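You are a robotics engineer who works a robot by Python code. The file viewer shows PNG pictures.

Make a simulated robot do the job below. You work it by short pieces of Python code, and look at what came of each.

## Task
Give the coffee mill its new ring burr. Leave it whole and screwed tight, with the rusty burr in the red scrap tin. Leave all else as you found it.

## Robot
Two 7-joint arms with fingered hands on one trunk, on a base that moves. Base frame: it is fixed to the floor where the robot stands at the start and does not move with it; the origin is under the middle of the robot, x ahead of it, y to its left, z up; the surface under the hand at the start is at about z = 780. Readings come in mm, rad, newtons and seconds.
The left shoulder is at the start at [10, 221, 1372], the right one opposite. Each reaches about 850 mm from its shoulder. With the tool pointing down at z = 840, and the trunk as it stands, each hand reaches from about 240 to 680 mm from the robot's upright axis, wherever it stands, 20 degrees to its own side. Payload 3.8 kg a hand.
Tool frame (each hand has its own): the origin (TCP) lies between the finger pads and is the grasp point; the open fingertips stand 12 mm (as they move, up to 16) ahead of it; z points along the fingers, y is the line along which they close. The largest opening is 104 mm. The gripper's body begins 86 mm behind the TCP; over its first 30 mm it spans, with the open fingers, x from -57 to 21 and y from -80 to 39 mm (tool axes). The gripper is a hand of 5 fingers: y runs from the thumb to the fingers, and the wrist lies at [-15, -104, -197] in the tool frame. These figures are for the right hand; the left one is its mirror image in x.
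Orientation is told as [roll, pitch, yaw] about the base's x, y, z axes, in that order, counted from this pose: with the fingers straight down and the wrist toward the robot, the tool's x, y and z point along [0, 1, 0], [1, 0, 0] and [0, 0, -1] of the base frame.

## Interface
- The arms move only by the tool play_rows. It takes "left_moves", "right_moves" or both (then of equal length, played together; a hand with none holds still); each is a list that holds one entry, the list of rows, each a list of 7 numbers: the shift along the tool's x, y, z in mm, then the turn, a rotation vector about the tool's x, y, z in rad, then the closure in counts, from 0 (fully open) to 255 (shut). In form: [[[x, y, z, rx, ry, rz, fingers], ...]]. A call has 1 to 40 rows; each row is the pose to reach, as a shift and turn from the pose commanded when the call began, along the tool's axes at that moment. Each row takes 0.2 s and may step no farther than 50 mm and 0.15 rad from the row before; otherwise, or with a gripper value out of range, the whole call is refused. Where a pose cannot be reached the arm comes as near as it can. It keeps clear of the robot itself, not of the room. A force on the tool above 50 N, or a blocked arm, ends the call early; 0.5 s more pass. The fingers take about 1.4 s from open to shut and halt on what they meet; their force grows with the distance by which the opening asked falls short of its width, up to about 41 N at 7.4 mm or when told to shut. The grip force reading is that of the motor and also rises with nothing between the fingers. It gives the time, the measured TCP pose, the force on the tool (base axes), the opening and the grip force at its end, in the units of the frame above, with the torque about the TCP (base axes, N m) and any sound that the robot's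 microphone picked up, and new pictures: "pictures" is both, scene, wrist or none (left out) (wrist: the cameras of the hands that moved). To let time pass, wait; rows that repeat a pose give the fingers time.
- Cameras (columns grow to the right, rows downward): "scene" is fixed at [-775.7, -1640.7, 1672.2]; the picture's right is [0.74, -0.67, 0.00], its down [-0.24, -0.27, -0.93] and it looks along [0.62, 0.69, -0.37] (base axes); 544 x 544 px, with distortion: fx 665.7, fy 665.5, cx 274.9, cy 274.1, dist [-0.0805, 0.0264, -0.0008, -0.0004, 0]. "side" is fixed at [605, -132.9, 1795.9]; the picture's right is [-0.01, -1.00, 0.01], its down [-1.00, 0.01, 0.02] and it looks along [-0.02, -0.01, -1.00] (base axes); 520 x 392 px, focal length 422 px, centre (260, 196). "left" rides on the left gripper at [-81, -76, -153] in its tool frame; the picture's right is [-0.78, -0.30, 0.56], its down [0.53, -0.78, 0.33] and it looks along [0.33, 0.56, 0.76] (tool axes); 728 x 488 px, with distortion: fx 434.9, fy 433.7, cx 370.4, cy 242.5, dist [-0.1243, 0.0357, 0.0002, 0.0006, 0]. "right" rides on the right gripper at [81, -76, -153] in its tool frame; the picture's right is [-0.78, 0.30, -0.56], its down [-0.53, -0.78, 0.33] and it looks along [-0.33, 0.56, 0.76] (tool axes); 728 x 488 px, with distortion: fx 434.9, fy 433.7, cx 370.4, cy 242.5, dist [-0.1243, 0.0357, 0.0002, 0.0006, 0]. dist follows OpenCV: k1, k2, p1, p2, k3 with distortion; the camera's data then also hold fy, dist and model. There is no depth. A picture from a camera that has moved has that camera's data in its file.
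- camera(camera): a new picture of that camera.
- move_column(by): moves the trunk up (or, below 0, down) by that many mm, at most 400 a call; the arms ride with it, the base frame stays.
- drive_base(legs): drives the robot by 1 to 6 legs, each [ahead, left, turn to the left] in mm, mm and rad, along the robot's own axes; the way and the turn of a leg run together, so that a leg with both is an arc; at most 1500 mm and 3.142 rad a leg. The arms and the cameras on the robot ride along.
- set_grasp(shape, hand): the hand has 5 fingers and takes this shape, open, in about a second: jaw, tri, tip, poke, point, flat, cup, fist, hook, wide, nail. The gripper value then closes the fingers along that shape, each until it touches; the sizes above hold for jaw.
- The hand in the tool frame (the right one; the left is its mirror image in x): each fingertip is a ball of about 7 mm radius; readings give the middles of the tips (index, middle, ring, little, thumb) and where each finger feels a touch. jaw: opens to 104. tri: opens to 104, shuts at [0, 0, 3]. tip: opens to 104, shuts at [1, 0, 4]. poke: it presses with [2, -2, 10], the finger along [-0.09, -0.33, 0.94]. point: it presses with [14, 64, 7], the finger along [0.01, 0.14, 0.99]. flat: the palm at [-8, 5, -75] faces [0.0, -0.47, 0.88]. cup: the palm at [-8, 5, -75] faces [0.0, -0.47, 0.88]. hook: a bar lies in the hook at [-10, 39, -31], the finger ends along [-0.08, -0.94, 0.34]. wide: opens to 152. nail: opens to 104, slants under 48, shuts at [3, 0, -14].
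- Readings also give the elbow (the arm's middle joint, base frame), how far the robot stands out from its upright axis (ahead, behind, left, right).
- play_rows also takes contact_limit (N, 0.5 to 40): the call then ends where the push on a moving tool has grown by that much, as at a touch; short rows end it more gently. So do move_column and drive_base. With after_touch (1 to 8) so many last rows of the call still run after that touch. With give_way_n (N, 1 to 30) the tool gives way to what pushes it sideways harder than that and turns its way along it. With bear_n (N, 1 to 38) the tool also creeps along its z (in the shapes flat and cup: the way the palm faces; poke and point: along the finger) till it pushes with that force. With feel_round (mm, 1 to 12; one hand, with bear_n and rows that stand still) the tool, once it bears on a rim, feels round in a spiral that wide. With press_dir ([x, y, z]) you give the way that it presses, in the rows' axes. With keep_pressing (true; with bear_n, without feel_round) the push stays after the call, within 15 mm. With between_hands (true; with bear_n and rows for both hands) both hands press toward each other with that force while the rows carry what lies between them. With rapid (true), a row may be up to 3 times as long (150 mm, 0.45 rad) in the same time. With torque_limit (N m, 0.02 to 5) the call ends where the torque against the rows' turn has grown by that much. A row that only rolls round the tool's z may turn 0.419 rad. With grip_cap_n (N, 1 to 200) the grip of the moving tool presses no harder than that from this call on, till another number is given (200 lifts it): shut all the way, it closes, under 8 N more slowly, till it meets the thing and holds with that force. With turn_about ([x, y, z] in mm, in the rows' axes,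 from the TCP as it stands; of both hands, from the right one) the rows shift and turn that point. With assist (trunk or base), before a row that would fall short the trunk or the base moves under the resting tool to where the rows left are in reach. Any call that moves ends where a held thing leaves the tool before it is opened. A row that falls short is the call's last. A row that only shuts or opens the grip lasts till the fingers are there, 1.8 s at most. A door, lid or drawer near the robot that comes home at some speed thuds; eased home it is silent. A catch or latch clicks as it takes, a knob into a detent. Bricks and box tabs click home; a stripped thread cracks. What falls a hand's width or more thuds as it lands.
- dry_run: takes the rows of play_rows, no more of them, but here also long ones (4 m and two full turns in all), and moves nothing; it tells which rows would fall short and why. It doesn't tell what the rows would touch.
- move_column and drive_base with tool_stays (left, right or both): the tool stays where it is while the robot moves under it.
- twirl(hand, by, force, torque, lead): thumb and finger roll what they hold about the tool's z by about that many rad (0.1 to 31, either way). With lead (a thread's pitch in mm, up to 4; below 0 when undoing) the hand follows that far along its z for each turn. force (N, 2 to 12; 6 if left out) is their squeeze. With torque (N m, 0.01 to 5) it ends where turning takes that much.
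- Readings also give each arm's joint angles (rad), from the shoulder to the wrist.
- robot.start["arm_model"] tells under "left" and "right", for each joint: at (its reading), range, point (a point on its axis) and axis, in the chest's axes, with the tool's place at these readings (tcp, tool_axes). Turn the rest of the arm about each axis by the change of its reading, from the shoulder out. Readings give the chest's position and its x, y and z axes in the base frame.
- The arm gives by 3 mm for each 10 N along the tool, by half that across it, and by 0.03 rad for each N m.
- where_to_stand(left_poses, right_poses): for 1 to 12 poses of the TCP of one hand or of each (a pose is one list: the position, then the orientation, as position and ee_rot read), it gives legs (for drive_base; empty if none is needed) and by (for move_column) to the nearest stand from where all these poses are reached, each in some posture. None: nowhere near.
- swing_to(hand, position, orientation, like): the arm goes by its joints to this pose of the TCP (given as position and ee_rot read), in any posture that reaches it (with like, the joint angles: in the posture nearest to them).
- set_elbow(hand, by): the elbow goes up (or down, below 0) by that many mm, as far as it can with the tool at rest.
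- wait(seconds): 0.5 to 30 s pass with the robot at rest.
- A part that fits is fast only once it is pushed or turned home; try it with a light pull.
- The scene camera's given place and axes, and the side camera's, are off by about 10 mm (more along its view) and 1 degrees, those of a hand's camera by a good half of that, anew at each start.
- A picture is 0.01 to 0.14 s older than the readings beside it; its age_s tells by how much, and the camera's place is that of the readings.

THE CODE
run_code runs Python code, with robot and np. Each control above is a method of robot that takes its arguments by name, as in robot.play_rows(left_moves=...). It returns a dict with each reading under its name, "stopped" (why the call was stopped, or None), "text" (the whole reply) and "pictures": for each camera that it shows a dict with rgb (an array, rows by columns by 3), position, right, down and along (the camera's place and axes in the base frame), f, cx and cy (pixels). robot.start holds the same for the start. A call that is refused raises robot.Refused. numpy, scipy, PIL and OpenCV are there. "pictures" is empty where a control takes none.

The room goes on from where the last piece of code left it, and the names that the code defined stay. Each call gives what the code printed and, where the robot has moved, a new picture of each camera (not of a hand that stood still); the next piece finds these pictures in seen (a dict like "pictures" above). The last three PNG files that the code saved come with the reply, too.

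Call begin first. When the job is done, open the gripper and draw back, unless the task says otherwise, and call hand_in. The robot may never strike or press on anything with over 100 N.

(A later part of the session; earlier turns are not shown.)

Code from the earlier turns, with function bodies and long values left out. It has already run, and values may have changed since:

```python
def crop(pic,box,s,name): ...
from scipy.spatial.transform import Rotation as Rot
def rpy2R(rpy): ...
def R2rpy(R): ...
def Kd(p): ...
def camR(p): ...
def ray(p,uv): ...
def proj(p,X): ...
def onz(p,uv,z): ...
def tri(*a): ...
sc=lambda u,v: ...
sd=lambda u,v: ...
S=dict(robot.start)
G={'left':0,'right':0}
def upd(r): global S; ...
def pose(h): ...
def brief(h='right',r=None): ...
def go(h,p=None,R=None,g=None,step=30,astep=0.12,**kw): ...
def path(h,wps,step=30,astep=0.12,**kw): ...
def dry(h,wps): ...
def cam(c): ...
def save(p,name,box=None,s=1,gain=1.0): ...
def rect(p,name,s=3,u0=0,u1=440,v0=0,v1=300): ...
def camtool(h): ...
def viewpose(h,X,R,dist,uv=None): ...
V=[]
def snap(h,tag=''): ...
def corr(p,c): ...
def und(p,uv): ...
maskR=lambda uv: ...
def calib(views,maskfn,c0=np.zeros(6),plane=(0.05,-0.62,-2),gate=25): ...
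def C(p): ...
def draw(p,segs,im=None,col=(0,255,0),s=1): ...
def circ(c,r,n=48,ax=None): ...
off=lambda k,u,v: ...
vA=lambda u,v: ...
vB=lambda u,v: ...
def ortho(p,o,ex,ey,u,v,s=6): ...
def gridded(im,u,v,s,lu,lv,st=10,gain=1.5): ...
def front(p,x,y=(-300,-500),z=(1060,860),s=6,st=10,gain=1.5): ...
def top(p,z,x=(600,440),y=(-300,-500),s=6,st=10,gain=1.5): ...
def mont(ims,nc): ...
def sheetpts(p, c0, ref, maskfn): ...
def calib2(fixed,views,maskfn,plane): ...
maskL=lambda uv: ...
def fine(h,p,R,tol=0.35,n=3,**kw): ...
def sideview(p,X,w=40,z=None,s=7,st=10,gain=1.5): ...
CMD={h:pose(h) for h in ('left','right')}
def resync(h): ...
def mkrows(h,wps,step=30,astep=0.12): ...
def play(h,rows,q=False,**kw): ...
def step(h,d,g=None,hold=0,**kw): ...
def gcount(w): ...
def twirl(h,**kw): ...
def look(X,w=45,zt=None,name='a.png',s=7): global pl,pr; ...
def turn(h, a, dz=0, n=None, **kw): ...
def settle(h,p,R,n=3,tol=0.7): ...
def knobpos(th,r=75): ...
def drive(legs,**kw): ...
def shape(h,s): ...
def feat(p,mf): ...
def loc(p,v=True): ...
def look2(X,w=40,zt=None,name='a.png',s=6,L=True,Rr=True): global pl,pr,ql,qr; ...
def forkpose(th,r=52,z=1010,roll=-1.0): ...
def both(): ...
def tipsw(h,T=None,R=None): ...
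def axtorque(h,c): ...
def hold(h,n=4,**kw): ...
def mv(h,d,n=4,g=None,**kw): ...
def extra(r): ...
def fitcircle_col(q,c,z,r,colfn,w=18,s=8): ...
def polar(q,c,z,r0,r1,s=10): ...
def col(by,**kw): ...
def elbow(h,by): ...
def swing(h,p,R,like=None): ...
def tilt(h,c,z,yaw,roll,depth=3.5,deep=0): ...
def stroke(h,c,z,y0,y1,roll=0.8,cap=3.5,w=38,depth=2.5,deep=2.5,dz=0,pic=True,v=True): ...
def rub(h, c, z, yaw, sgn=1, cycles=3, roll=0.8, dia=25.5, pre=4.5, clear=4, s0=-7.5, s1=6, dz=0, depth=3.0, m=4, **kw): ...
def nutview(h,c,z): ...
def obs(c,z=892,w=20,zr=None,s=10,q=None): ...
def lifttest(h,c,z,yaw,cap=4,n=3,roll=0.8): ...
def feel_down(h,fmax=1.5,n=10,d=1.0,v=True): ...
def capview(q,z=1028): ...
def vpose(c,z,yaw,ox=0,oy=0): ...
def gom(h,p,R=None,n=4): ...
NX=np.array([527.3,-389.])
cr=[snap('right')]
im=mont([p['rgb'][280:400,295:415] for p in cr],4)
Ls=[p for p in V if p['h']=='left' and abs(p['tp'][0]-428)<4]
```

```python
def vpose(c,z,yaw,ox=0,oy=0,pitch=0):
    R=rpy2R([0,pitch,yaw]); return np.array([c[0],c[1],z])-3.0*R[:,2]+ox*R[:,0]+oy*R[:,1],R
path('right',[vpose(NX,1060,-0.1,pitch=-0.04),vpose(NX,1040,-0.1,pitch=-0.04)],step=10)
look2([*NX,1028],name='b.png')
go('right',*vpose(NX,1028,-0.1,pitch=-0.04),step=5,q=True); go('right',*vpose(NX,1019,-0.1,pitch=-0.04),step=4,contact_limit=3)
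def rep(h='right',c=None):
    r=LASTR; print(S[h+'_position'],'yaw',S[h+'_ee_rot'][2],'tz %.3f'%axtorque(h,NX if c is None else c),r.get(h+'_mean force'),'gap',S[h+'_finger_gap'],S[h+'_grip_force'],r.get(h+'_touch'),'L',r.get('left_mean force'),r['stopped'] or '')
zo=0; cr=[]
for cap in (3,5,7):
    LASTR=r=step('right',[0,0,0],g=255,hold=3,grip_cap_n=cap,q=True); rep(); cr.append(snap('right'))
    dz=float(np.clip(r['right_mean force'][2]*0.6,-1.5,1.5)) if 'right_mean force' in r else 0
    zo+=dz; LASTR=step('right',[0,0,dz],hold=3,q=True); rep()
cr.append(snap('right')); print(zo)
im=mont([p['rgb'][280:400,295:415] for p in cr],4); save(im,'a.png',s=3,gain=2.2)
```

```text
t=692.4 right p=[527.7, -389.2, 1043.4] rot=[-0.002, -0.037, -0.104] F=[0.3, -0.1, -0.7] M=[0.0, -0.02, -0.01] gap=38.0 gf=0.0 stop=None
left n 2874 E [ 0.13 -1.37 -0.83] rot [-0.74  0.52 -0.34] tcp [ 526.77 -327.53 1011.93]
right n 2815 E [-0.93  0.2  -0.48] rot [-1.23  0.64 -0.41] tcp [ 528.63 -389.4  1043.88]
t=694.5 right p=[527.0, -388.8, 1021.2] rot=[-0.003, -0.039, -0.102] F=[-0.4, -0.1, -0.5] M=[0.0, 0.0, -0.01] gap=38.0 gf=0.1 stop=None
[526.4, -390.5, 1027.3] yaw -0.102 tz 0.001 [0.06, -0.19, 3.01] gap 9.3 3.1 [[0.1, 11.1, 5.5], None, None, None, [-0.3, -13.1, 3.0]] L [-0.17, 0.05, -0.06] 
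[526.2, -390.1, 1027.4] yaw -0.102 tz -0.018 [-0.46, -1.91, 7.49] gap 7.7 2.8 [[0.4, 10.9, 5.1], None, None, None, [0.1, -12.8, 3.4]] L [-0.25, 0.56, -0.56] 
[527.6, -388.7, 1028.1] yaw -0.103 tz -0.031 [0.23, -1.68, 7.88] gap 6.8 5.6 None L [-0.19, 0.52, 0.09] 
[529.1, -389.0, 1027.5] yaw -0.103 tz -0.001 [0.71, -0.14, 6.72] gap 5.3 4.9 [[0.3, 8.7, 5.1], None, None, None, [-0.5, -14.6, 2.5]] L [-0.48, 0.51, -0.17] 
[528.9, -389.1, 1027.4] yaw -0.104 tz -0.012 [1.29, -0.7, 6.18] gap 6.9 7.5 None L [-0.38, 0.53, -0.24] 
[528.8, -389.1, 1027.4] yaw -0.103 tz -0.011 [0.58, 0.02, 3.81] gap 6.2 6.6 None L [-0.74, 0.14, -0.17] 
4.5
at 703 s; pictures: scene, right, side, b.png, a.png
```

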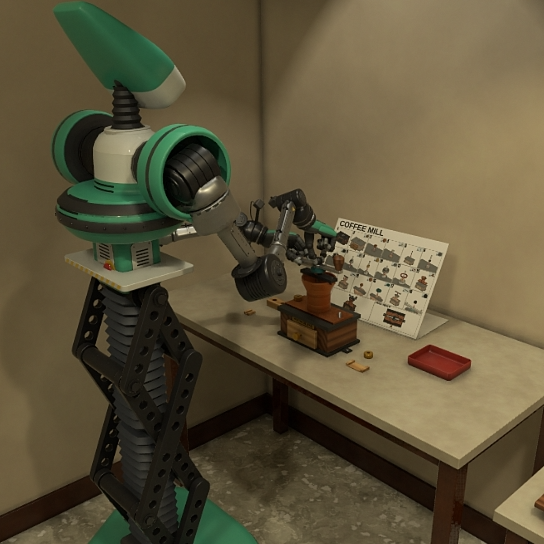

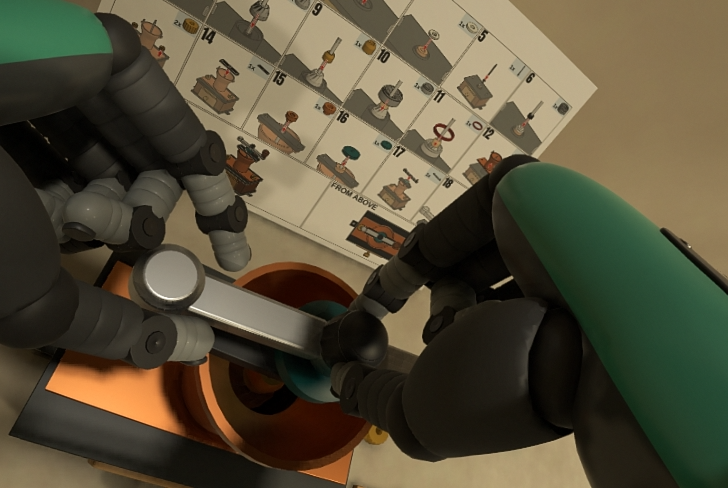

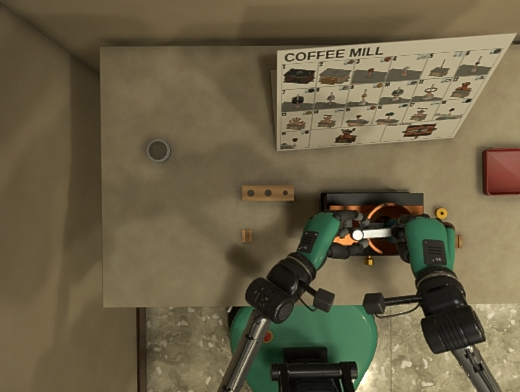

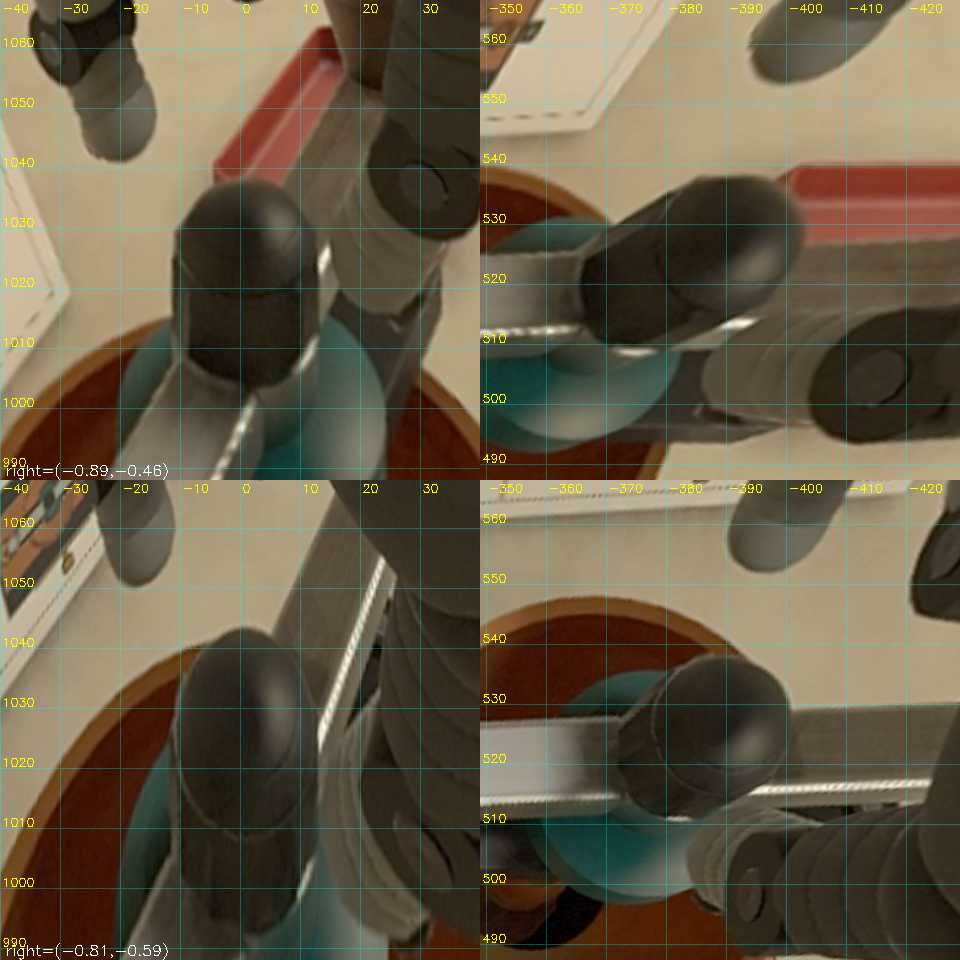

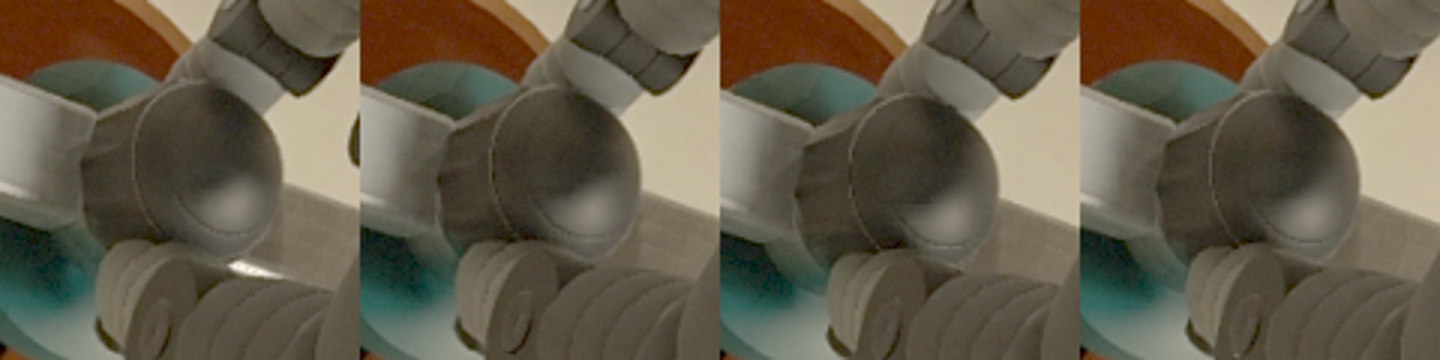

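```python
LASTR=step('right',[0,0,1.5],hold=3,q=True); rep()
def twist(h,a,c=None,n=3,d=(0,0,0),**kw):
    p,R=CMD[h]; Rz=Rot.from_rotvec([0,0,a]).as_matrix(); c=p if c is None else np.array([c[0],c[1],p[2]])
    rows=mkrows(h,[(c+Rz@(p-c)+np.array(d),Rz@R)],astep=0.149)
    return play(h,rows+[rows[-1]]*(n-1),q=True,**kw)
cr=[snap('right')]
for i in range(7):
    LASTR=r=twist('right',0.1); rep(); cr.append(snap('right'))
    if S['right_finger_gap']<1.5 or np.linalg.norm(r['right_mean force'])>8: break
im=mont([p['rgb'][280:400,295:415] for p in cr],4); save(im,'a.png',s=3,gain=2.2)
```

```text
[527.3, -389.2, 1028.6] yaw -0.103 tz -0.010 [-0.08, -0.19, 0.58] gap 5.9 7.7 [[1.3, 10.3, 4.5], None, None, None, [-1.5, -13.9, 4.2]] L [-0.43, 0.49, 0.1] 
[527.8, -389.0, 1028.5] yaw -0.005 tz 0.020 [0.47, 0.11, 0.85] gap 5.9 7.2 [[1.0, 9.9, 4.6], None, None, None, [-0.3, -14.0, 4.1]] L [-0.58, -0.02, 0.25] 
[527.4, -388.8, 1028.9] yaw 0.093 tz -0.040 [0.85, -0.2, 0.33] gap 5.9 7.1 [[1.1, 10.3, 5.5], None, None, None, [0.2, -12.9, 3.8]] L [-0.54, -0.14, 0.22] 
[530.2, -396.3, 1038.3] yaw 0.194 tz -0.013 [2.65, -8.97, 8.24] gap 5.2 0.0 None L [-1.13, 1.73, 0.07]
at 712 s; pictures: scene, right, side, a.png
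```

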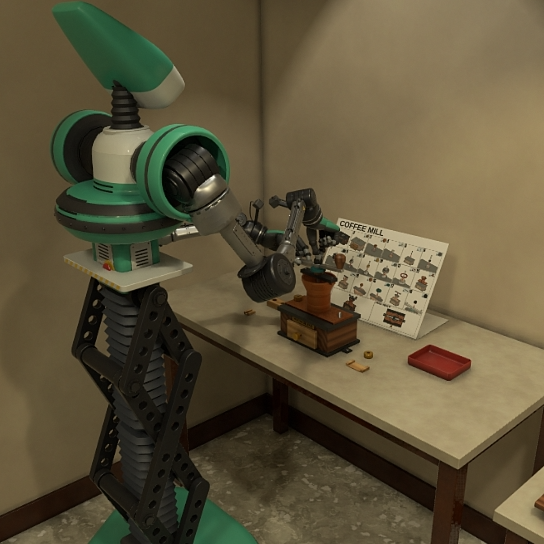

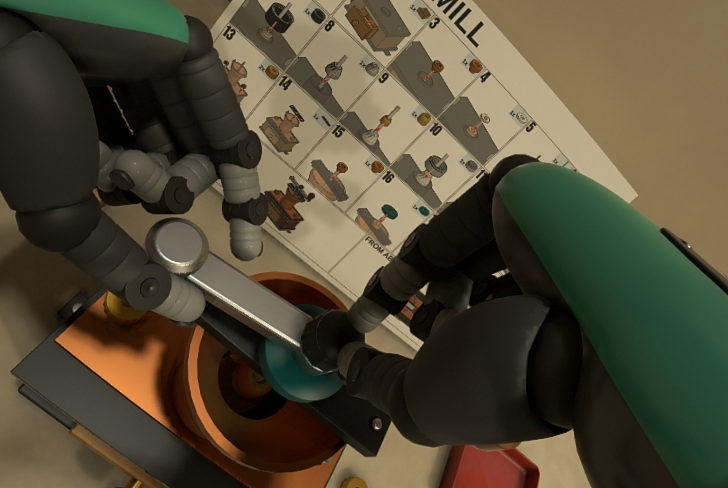

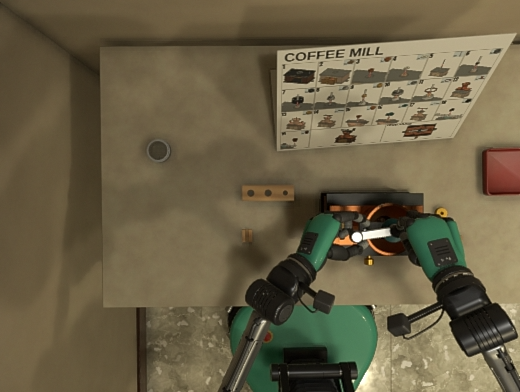

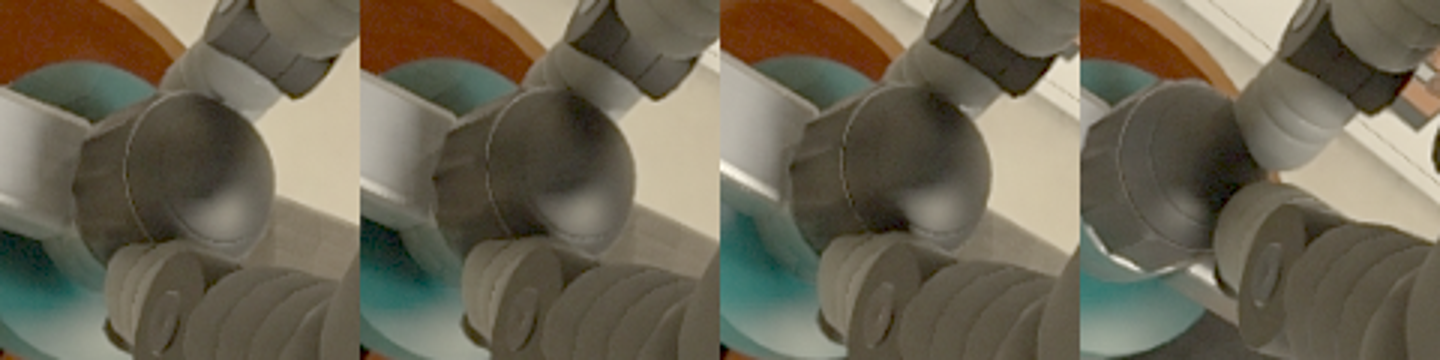

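```python
play('right',[[0,0,0,0,0,0,gcount(36)]]*2)
play('right',[[0,0,-10,0,0,0,G['right']],[0,0,-30,0,0,0,G['right']],[0,0,-70,0,0,0,G['right']]]); 
def sync(h):
    step(h,[0,0,2],q=True); step(h,[0,0,-2],q=True); resync(h)
sync('right')
step('left',[0,0,0],g=gcount(48),hold=1); T,R=CMD['left']
go('left',T-30*R[:,2]+[0,0,10],step=8); go('left',T-110*R[:,2]+[-60,0,10])
shape('right','tri'); go('right',[528,-464,1095],rpy2R([0,0,0]),g=gcount(58))
pr=snap('right'); qr=loc(pr); save(top(qr,1048,(580,480),(-380,-500),7),'a.png')
T,R=tilt('left',NX,1021,-1.9,-1.25,3.5,6); print(T,R2rpy(R))
r=robot.where_to_stand(left_poses=[[*map(float,t),*map(float,R2rpy(Rr))] for t,Rr in [tilt('left',NX,1021,y,-1.25,3.5,6) for y in (-2.4,-1.9,-1.4)]]); print(r['text'])
```

```text
t=717.6 right p=[521.4, -380.2, 1028.4] rot=[0.013, -0.039, 0.207] F=[0.4, -0.9, -1.0] M=[-0.02, 0.0, 0.01] gap=37.6 gf=0.0 stop=None
t=718.7 right p=[524.6, -388.3, 1099.3] rot=[-0.001, -0.043, 0.198] F=[0.1, -0.6, -0.1] M=[-0.06, 0.02, -0.01] gap=37.6 gf=0.1 stop=None
t=720.8 left p=[526.7, -328.8, 1011.9] rot=[-1.0, 0.001, -0.036] F=[0.3, -0.3, -0.2] M=[0.01, -0.02, 0.02] gap=47.4 gf=0.0 stop=None
t=722.3 left p=[528.5, -303.7, 1036.4] rot=[-1.0, 0.001, -0.036] F=[0.0, 1.3, 0.3] M=[-0.01, 0.05, 0.0] gap=47.4 gf=0.1 stop=None
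t=723.7 left p=[470.7, -237.2, 1082.8] rot=[-1.0, 0.001, -0.036] F=[0.8, -0.1, 0.2] M=[0.02, -0.02, 0.01] gap=47.4 gf=0.1 stop=None
t=725.8 right p=[527.8, -463.8, 1094.1] rot=[0.0, 0.002, -0.001] F=[1.1, 0.8, 0.6] M=[-0.02, -0.02, -0.03] gap=60.3 gf=1.4 stop=None
right n 3124 E [-0.06 -0.35  0.76] rot [ 0.56  0.9  -1.24] tcp [ 527.86 -463.45 1093.34]
[ 529.83 -389.87 1022.1 ] [ 1.25  0.   -1.9 ]
legs: [[75.0, 0.0, 0.0]]
by: 0.0
at 726 s; pictures: scene, right, left, side, a.png
```

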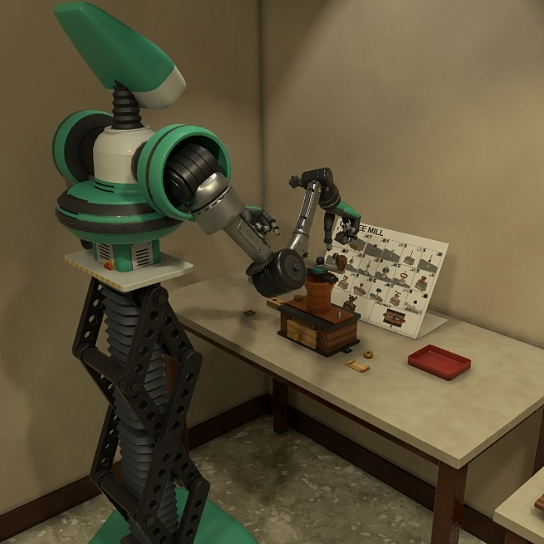

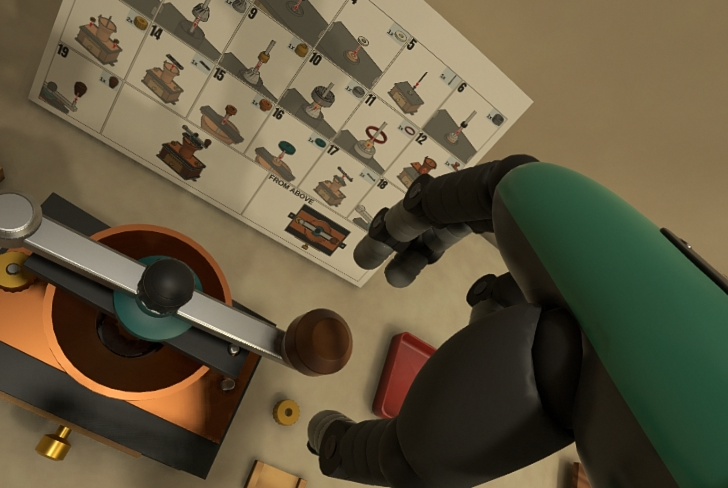

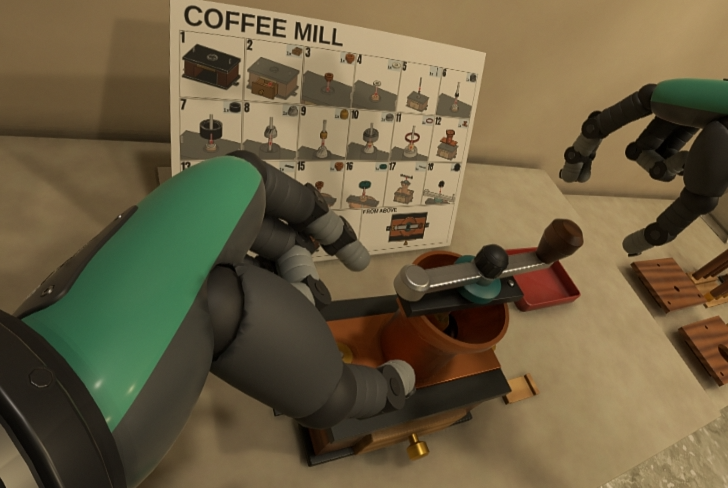

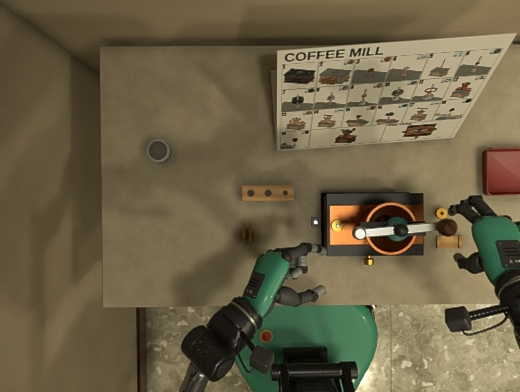

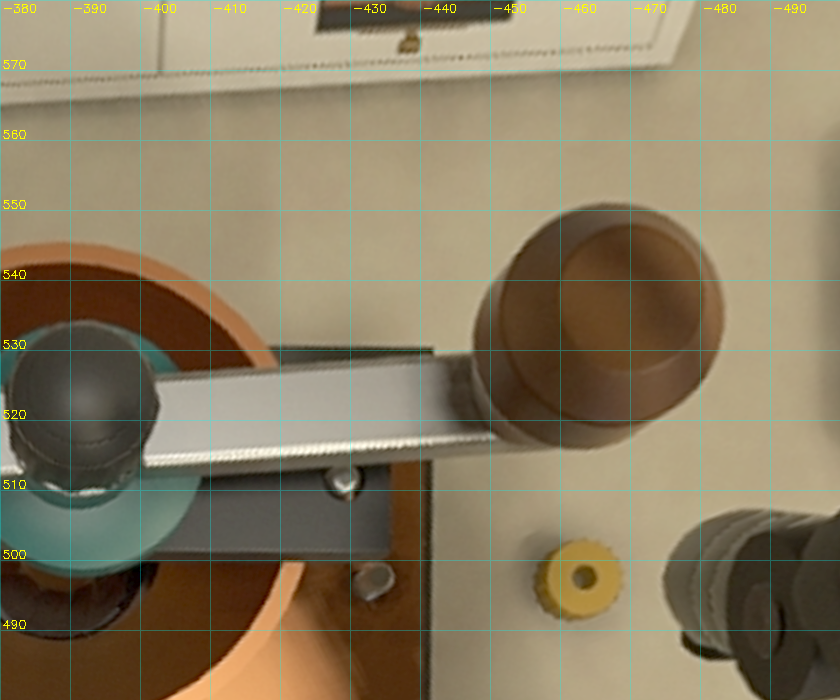

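```python
drive([[50,0,0]],tool_stays='both')
go('right',[535,-466,1075],rpy2R([0,0,0.08]),step=10); go('right',[535,-466,1047],step=6,contact_limit=4)
step('right',[0,0,0],g=gcount(37),hold=1)
wps=[([*knobpos(t),1047],rpy2R([0,0,t*0.9])) for t in np.linspace(0.1,1.25,19)[1:]]
path('right',wps,contact_limit=8)
pr=snap('right'); qr=loc(pr); save(top(qr,1016,(620,440),(-340,-450),5),'a.png')
```

```text
[48.8, -297.9, 0.005] None
t=728.5 right p=[537.1, -464.9, 1074.3] rot=[-0.005, 0.003, 0.074] F=[-0.4, -0.5, 0.9] M=[0.04, -0.03, -0.03] gap=58.2 gf=0.0 stop=None
t=730.1 right p=[536.0, -466.9, 1045.9] rot=[-0.005, 0.001, 0.074] F=[1.0, -0.2, 0.0] M=[0.04, 0.01, 0.02] gap=58.2 gf=0.2 stop=None
t=731.5 right p=[535.9, -466.9, 1046.0] rot=[-0.005, 0.001, 0.074] F=[0.2, 0.6, 0.0] M=[-0.02, 0.01, 0.02] gap=37.4 gf=0.0 stop=None
t=735.6 right p=[598.6, -413.7, 1047.7] rot=[0.001, -0.003, 1.125] F=[-0.1, -0.3, -0.2] M=[0.01, 0.03, 0.0] gap=37.6 gf=0.1 stop=None
right n 831 E [-0.59 -0.7  -0.28] rot [-0.88 -0.11 -0.14] tcp [ 599.19 -413.   1047.98]
at 736 s; pictures: scene, right, side, a.png
```

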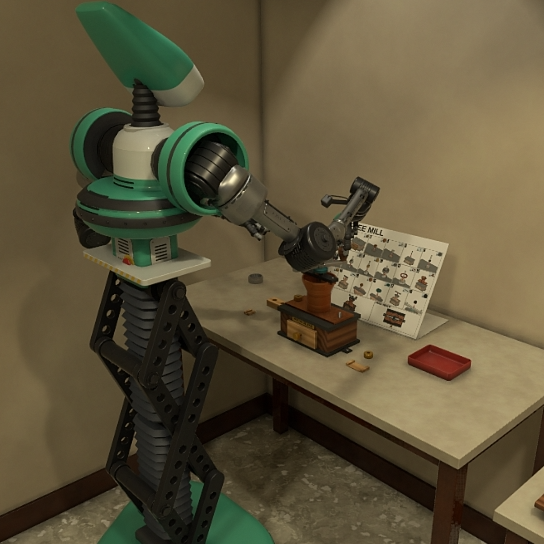

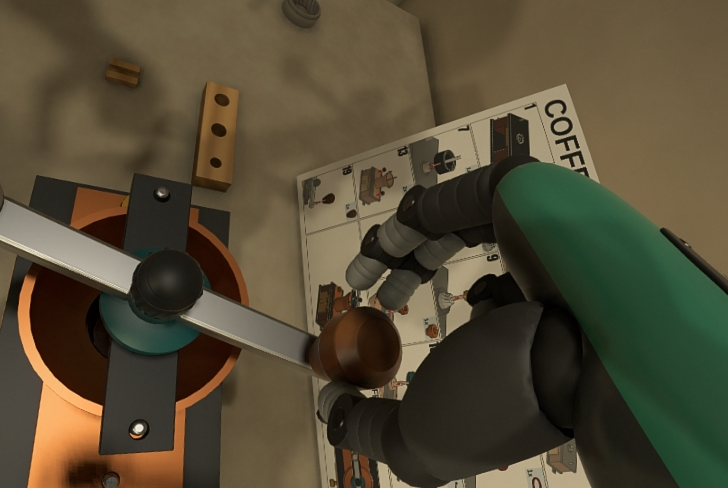

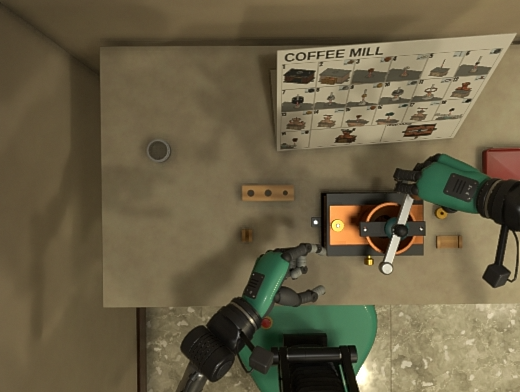

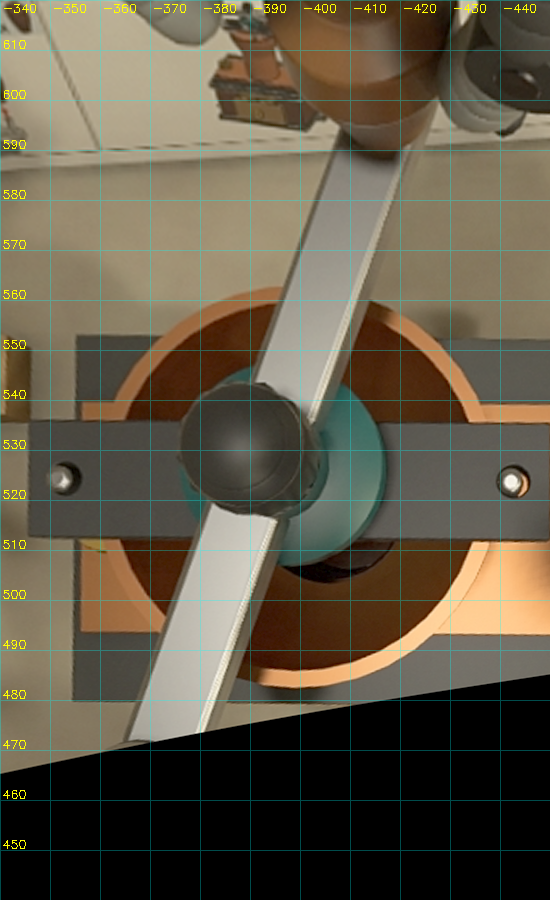

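```python
YL=-1.94
T,RI=tilt('left',NX,1021,YL,-1.25,3.5,6)
go('left',[480,-130,1080],step=25)
Rm=rpy2R([0,0,-0.9])
dry('left',[([500,-130,1080],Rm),([480,-200,1080],RI),([440,-330,1075],RI),(T+[-30,12,30],RI),(T,RI)])
```

```text
t=737.2 left p=[481.9, -129.8, 1079.5] rot=[-1.0, 0.002, -0.039] F=[-0.2, 0.4, 0.1] M=[-0.03, 0.01, -0.04] gap=47.4 gf=0.0 stop=None
every row is in reach
left fingertips at the last pose, as now bent (base frame): [[522.0, -420.0, 1021.0], [492.0, -372.0, 1045.0], [491.0, -367.0, 1064.0], [490.0, -365.0, 1076.0], [545.0, -360.0, 1021.0]]
at 737 s; pictures: scene, left, side
```

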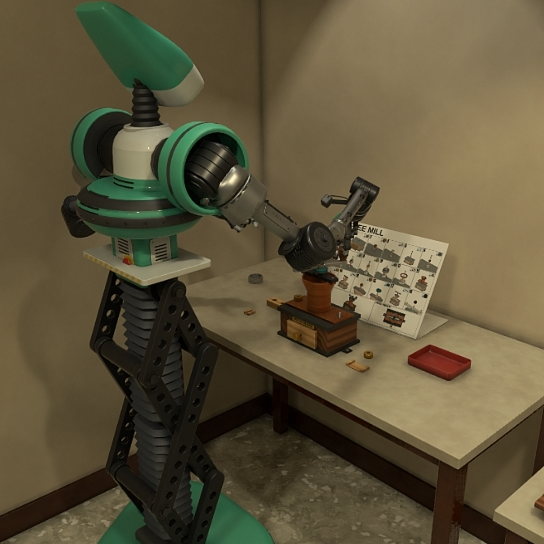

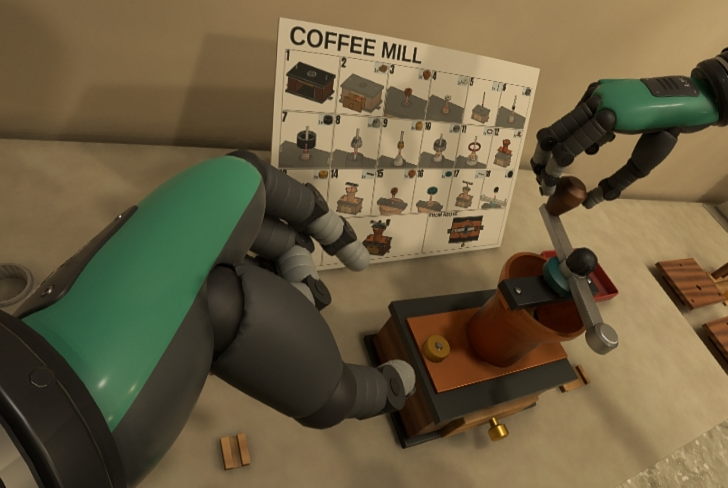

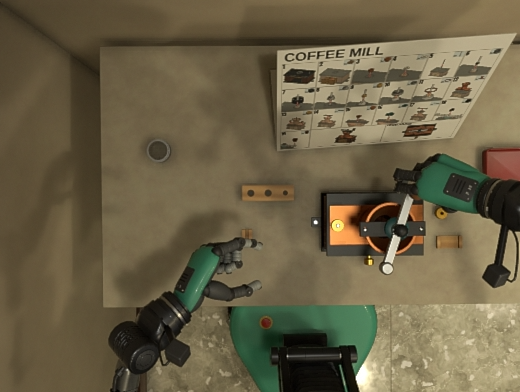

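```python
path('left',[([500,-130,1080],Rm),([480,-200,1080],RI)]); print(S['left_joint angles'],S['left_elbow'])
path('left',[([450,-340,1070],RI,gcount(42))],step=20)
go('left',T+[-30,12,30],RI,step=10,contact_limit=4); print(S['left_joint angles'],S['left_elbow'])
```

```text
t=742.6 left p=[481.1, -199.4, 1080.4] rot=[1.251, 0.003, -1.94] F=[1.0, 0.7, 0.4] M=[0.01, 0.02, 0.02] gap=47.4 gf=0.0 stop=None
[0.023, 0.998, -0.525, 2.091, 1.885, -0.367, -2.482] [90.0, 161.2, 1200.6]
t=744.6 left p=[450.7, -340.8, 1070.6] rot=[1.25, 0.001, -1.938] F=[0.5, 0.9, 0.1] M=[0.01, 0.0, -0.02] gap=42.9 gf=0.0 stop=None
t=747.6 left p=[499.7, -377.6, 1051.5] rot=[1.25, 0.0, -1.938] F=[0.3, -0.6, 0.7] M=[-0.01, -0.01, 0.0] gap=42.9 gf=0.0 stop=None
[0.258, 0.449, -0.84, 1.869, 0.885, -0.407, -1.777] [147.9, 27.9, 1114.9]
at 748 s; pictures: scene, left, side
```

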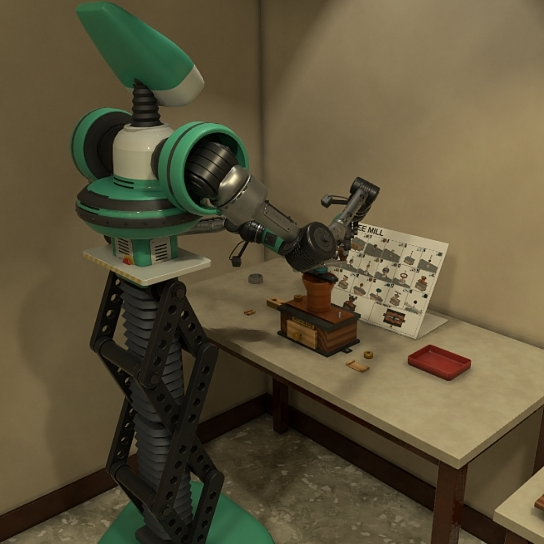

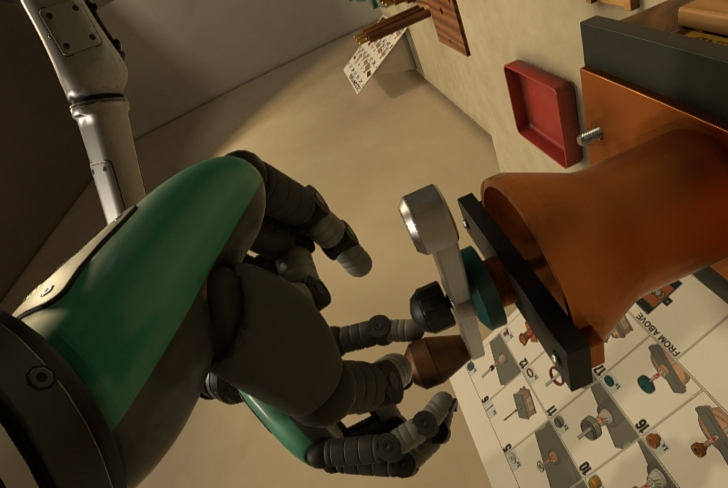

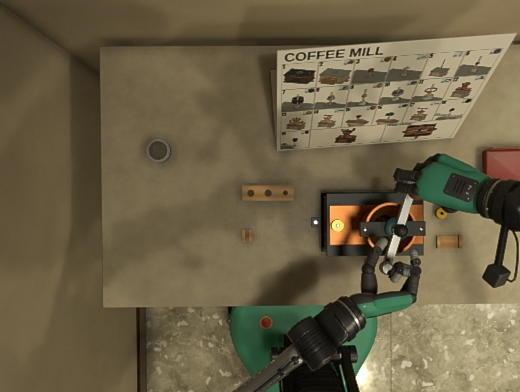

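```python
step('right',[-1,-2,0],g=gcount(33),hold=1)
NX=np.array([528.,-390.5])
T,RI=tilt('left',NX,1020.5,YL,-1.25,3.5,6)
go('left',T+[0,0,20],RI,step=10,contact_limit=4)
go('left',T,RI,step=4,contact_limit=3)
look2([*NX,1022],zt=1026);
```

```text
t=748.3 right p=[598.6, -414.6, 1047.2] rot=[0.001, -0.003, 1.125] F=[0.7, -0.6, 0.5] M=[0.03, 0.01, 0.02] gap=34.2 gf=0.1 stop=None
t=750.2 left p=[529.7, -391.0, 1041.6] rot=[1.25, 0.001, -1.939] F=[0.5, -0.9, -0.1] M=[0.05, 0.03, 0.01] gap=42.9 gf=0.1 stop=None
t=751.8 left p=[531.1, -391.6, 1021.9] rot=[1.249, 0.002, -1.94] F=[0.2, 0.3, -0.7] M=[0.0, 0.02, -0.02] gap=42.9 gf=0.0 stop=None
left n 1448 E [ 2.15 -0.8  -0.42] rot [-4.    0.21  1.05] tcp [ 528.95 -390.8  1022.32]
right n 728 E [-0.16 -1.21  1.33] rot [-0.24  1.37 -1.2 ] tcp [ 598.56 -413.79 1046.37]
at 752 s; pictures: scene, right, left, side, a.png
```

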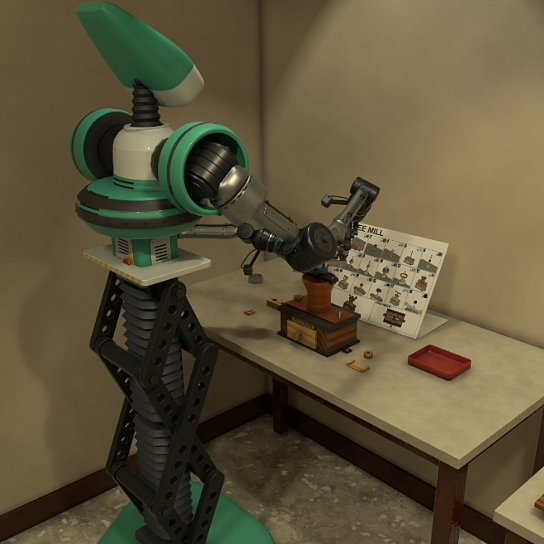

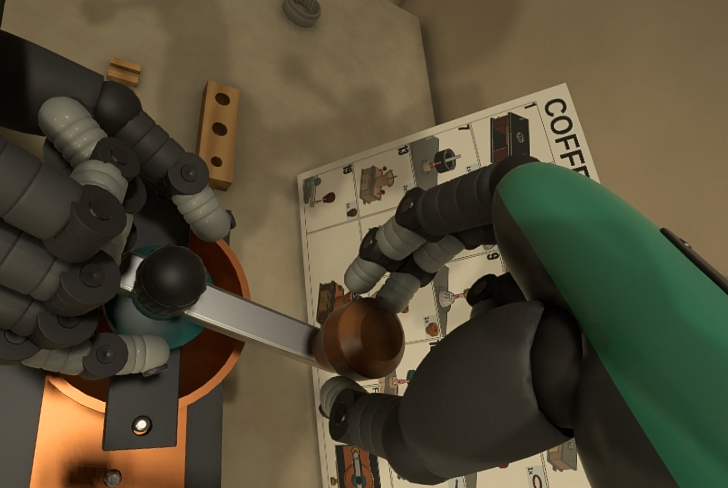

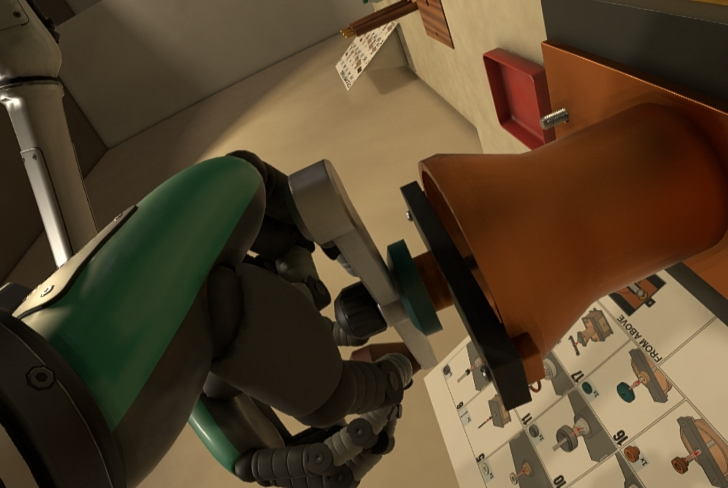

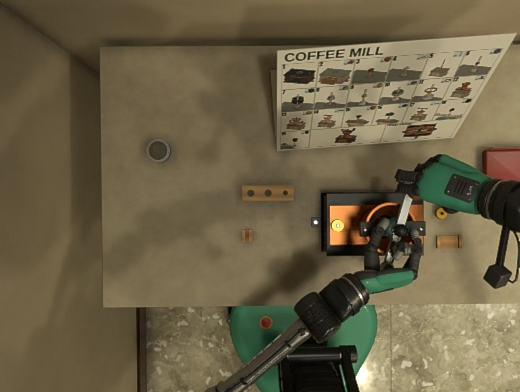

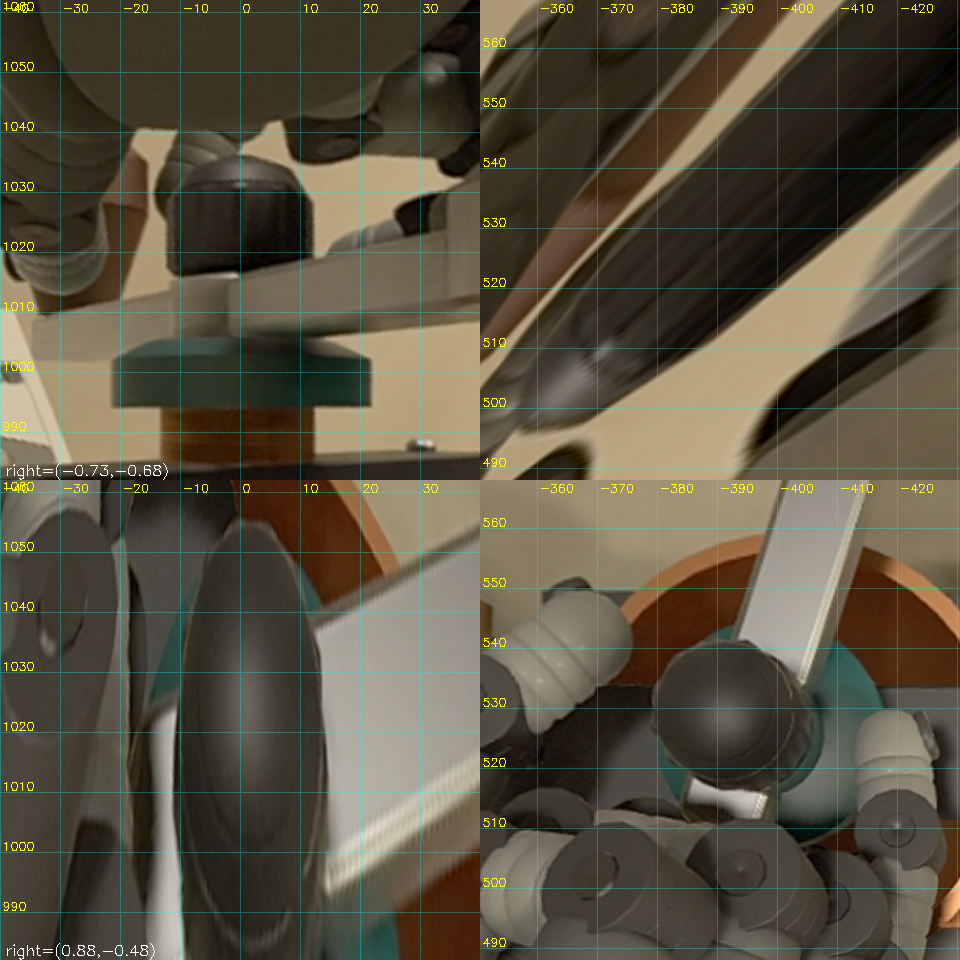

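```python
NX=np.array([529,-390.])
T,R=tilt('left',NX,1020.5,YL-0.2,-1.25,3.5,6.5); go('left',T,R,step=3,astep=0.06,contact_limit=3)
def rep(h='right',c=None):
    r=LASTR; o='left' if h=='right' else 'right'
    print(S[h+'_position'],'yaw',S[h+'_ee_rot'][2],'tz %.3f'%axtorque(h,NX if c is None else c),r.get(h+'_mean force'),'gap',S[h+'_finger_gap'],S[h+'_grip_force'],r.get(h+'_touch'),'other',r.get(o+'_mean force'),r['stopped'] or '')
cr=[snap('right')]
for cap in (3,6,9):
    LASTR=r=step('left',[0,0,0],g=255,hold=3,grip_cap_n=cap,q=True); rep('left'); cr.append(snap('right'))
    if np.linalg.norm(r.get('left_mean force',[0,0,0]))>6: break
save(mont([p['rgb'][200:390,70:260] for p in cr],4),'a.png',s=1.9,gain=2)
```

```text
t=753.1 left p=[531.2, -391.5, 1021.6] rot=[1.251, 0.001, -2.144] F=[0.9, 0.1, 1.2] M=[0.0, 0.0, -0.01] gap=43.2 gf=0.1 stop=None
[531.7, -392.1, 1023.6] yaw -2.141 tz -0.029 [0.23, -0.15, 0.82] gap 17.7 3.0 None other [0.05, 0.0, -0.01] 
[531.2, -392.1, 1023.6] yaw -2.141 tz 0.042 [0.68, -0.43, 4.14] gap 15.5 6.2 [[-0.4, 13.2, -0.7], None, None, None, [0.0, -8.7, -1.0]] other [-0.08, -0.09, -0.04] 
[534.2, -394.6, 1024.2] yaw -2.141 tz 0.043 [2.55, -1.91, 5.1] gap 10.3 9.2 [[-2.9, 11.2, -2.1], None, None, None, [-0.6, -7.7, -4.5]] other [-0.23, -0.27, -0.14]
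at 759 s; pictures: scene, left, side, a.png
```

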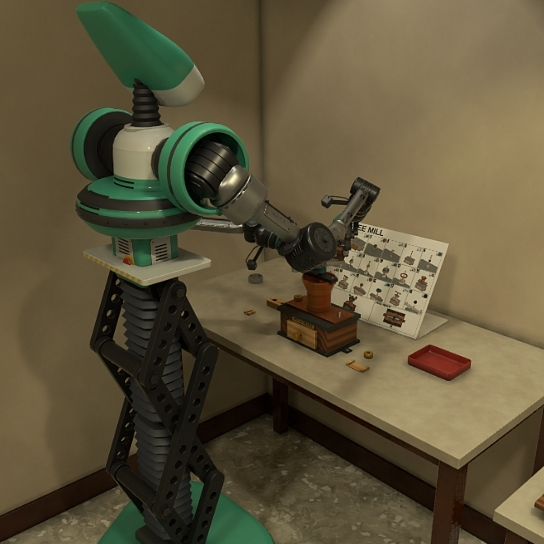

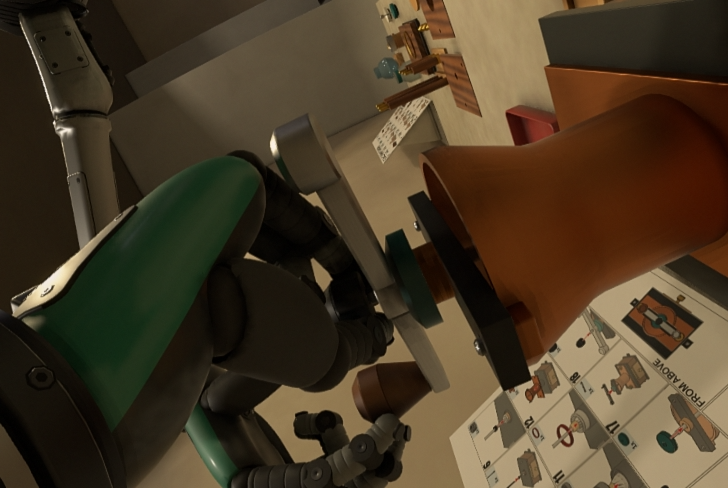

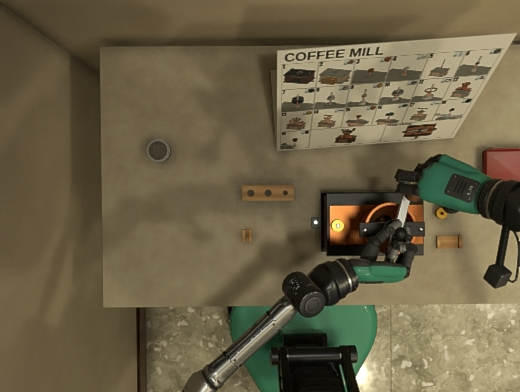

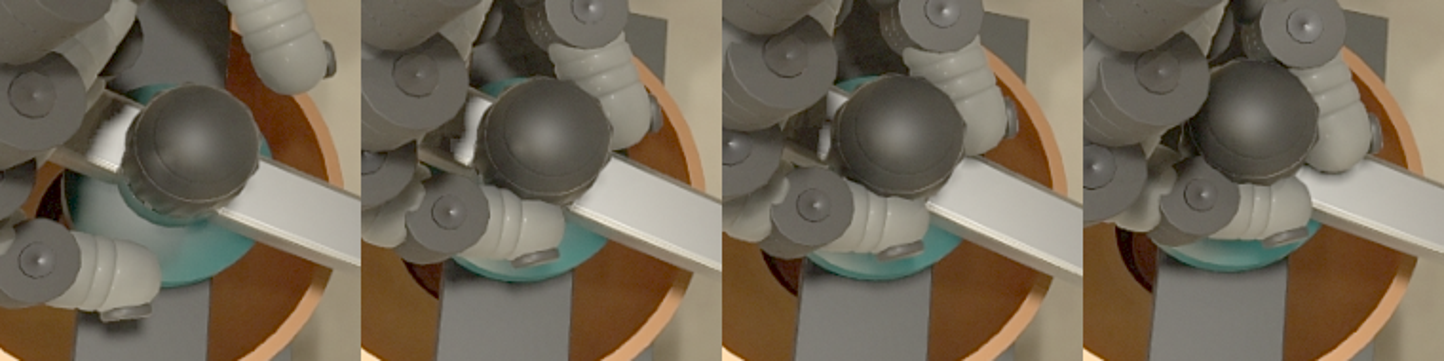

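```python
LASTR=step('left',[1,-1,2.5],hold=3,q=True); rep('left'); cr=[snap('right')]
for i in range(7):
    LASTR=r=twist('left',0.1,c=NX); rep('left'); cr.append(snap('right'))
    if S['left_finger_gap']<1.5 or np.linalg.norm(r.get('left_mean force',[0,0,0]))>9: break
save(mont([p['rgb'][200:390,70:260] for p in cr],4),'a.png',s=1.9,gain=2)
```

```text
[532.7, -392.3, 1025.6] yaw -2.141 tz -0.112 [0.36, 1.66, 5.65] gap 4.7 9.4 [[-2.8, 6.2, -2.7], None, None, None, [-1.3, -1.1, -5.2]] other [0.17, -0.69, -0.42] 
[532.1, -389.8, 1025.4] yaw -2.039 tz 0.149 [0.37, 1.04, 7.09] gap 4.9 8.9 [[-2.4, 7.8, -3.8], None, None, None, [-2.0, -0.1, -4.6]] other [-0.29, -0.47, 0.06] 
[532.0, -389.8, 1025.6] yaw -1.94 tz 0.000 [0.9, 1.28, 6.27] gap 4.7 8.9 [[-3.0, 6.1, -3.7], None, None, None, None] other [-0.35, -0.46, -0.34] 
[533.7, -391.5, 1026.2] yaw -1.841 tz 0.017 [1.08, 1.26, 6.37] gap 4.7 8.8 [[-2.8, 6.9, -2.5], None, None, None, None] other [0.11, -0.14, 0.22] 
[533.6, -391.8, 1026.3] yaw -1.743 tz -0.003 [1.67, 1.3, 6.25] gap 4.5 9.0 [[-3.4, 6.7, -2.8], None, None, None, None] other [0.08, -0.22, -0.38] 
[533.5, -390.3, 1027.1] yaw -1.641 tz 0.099 [0.57, 1.6, 5.86] gap 4.9 9.1 [[-2.9, 6.7, -2.6], None, None, None, None] other [0.0, -0.05, -0.03] 
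[531.7, -390.5, 1025.8] yaw -1.539 tz 0.049 [1.08, 1.68, 5.74] gap 4.5 9.1 [[-3.4, 6.5, -3.4], None, None, None, None] other [-0.15, -0.38, 0.17] 
[533.0, -389.9, 1026.7] yaw -1.442 tz 0.022 [0.51, 1.69, 6.76] gap 4.4 9.5 [[-3.5, 5.6, -2.8], None, None, None, None] other [-0.24, 0.01, -0.04]
at 769 s; pictures: scene, left, side, a.png
```

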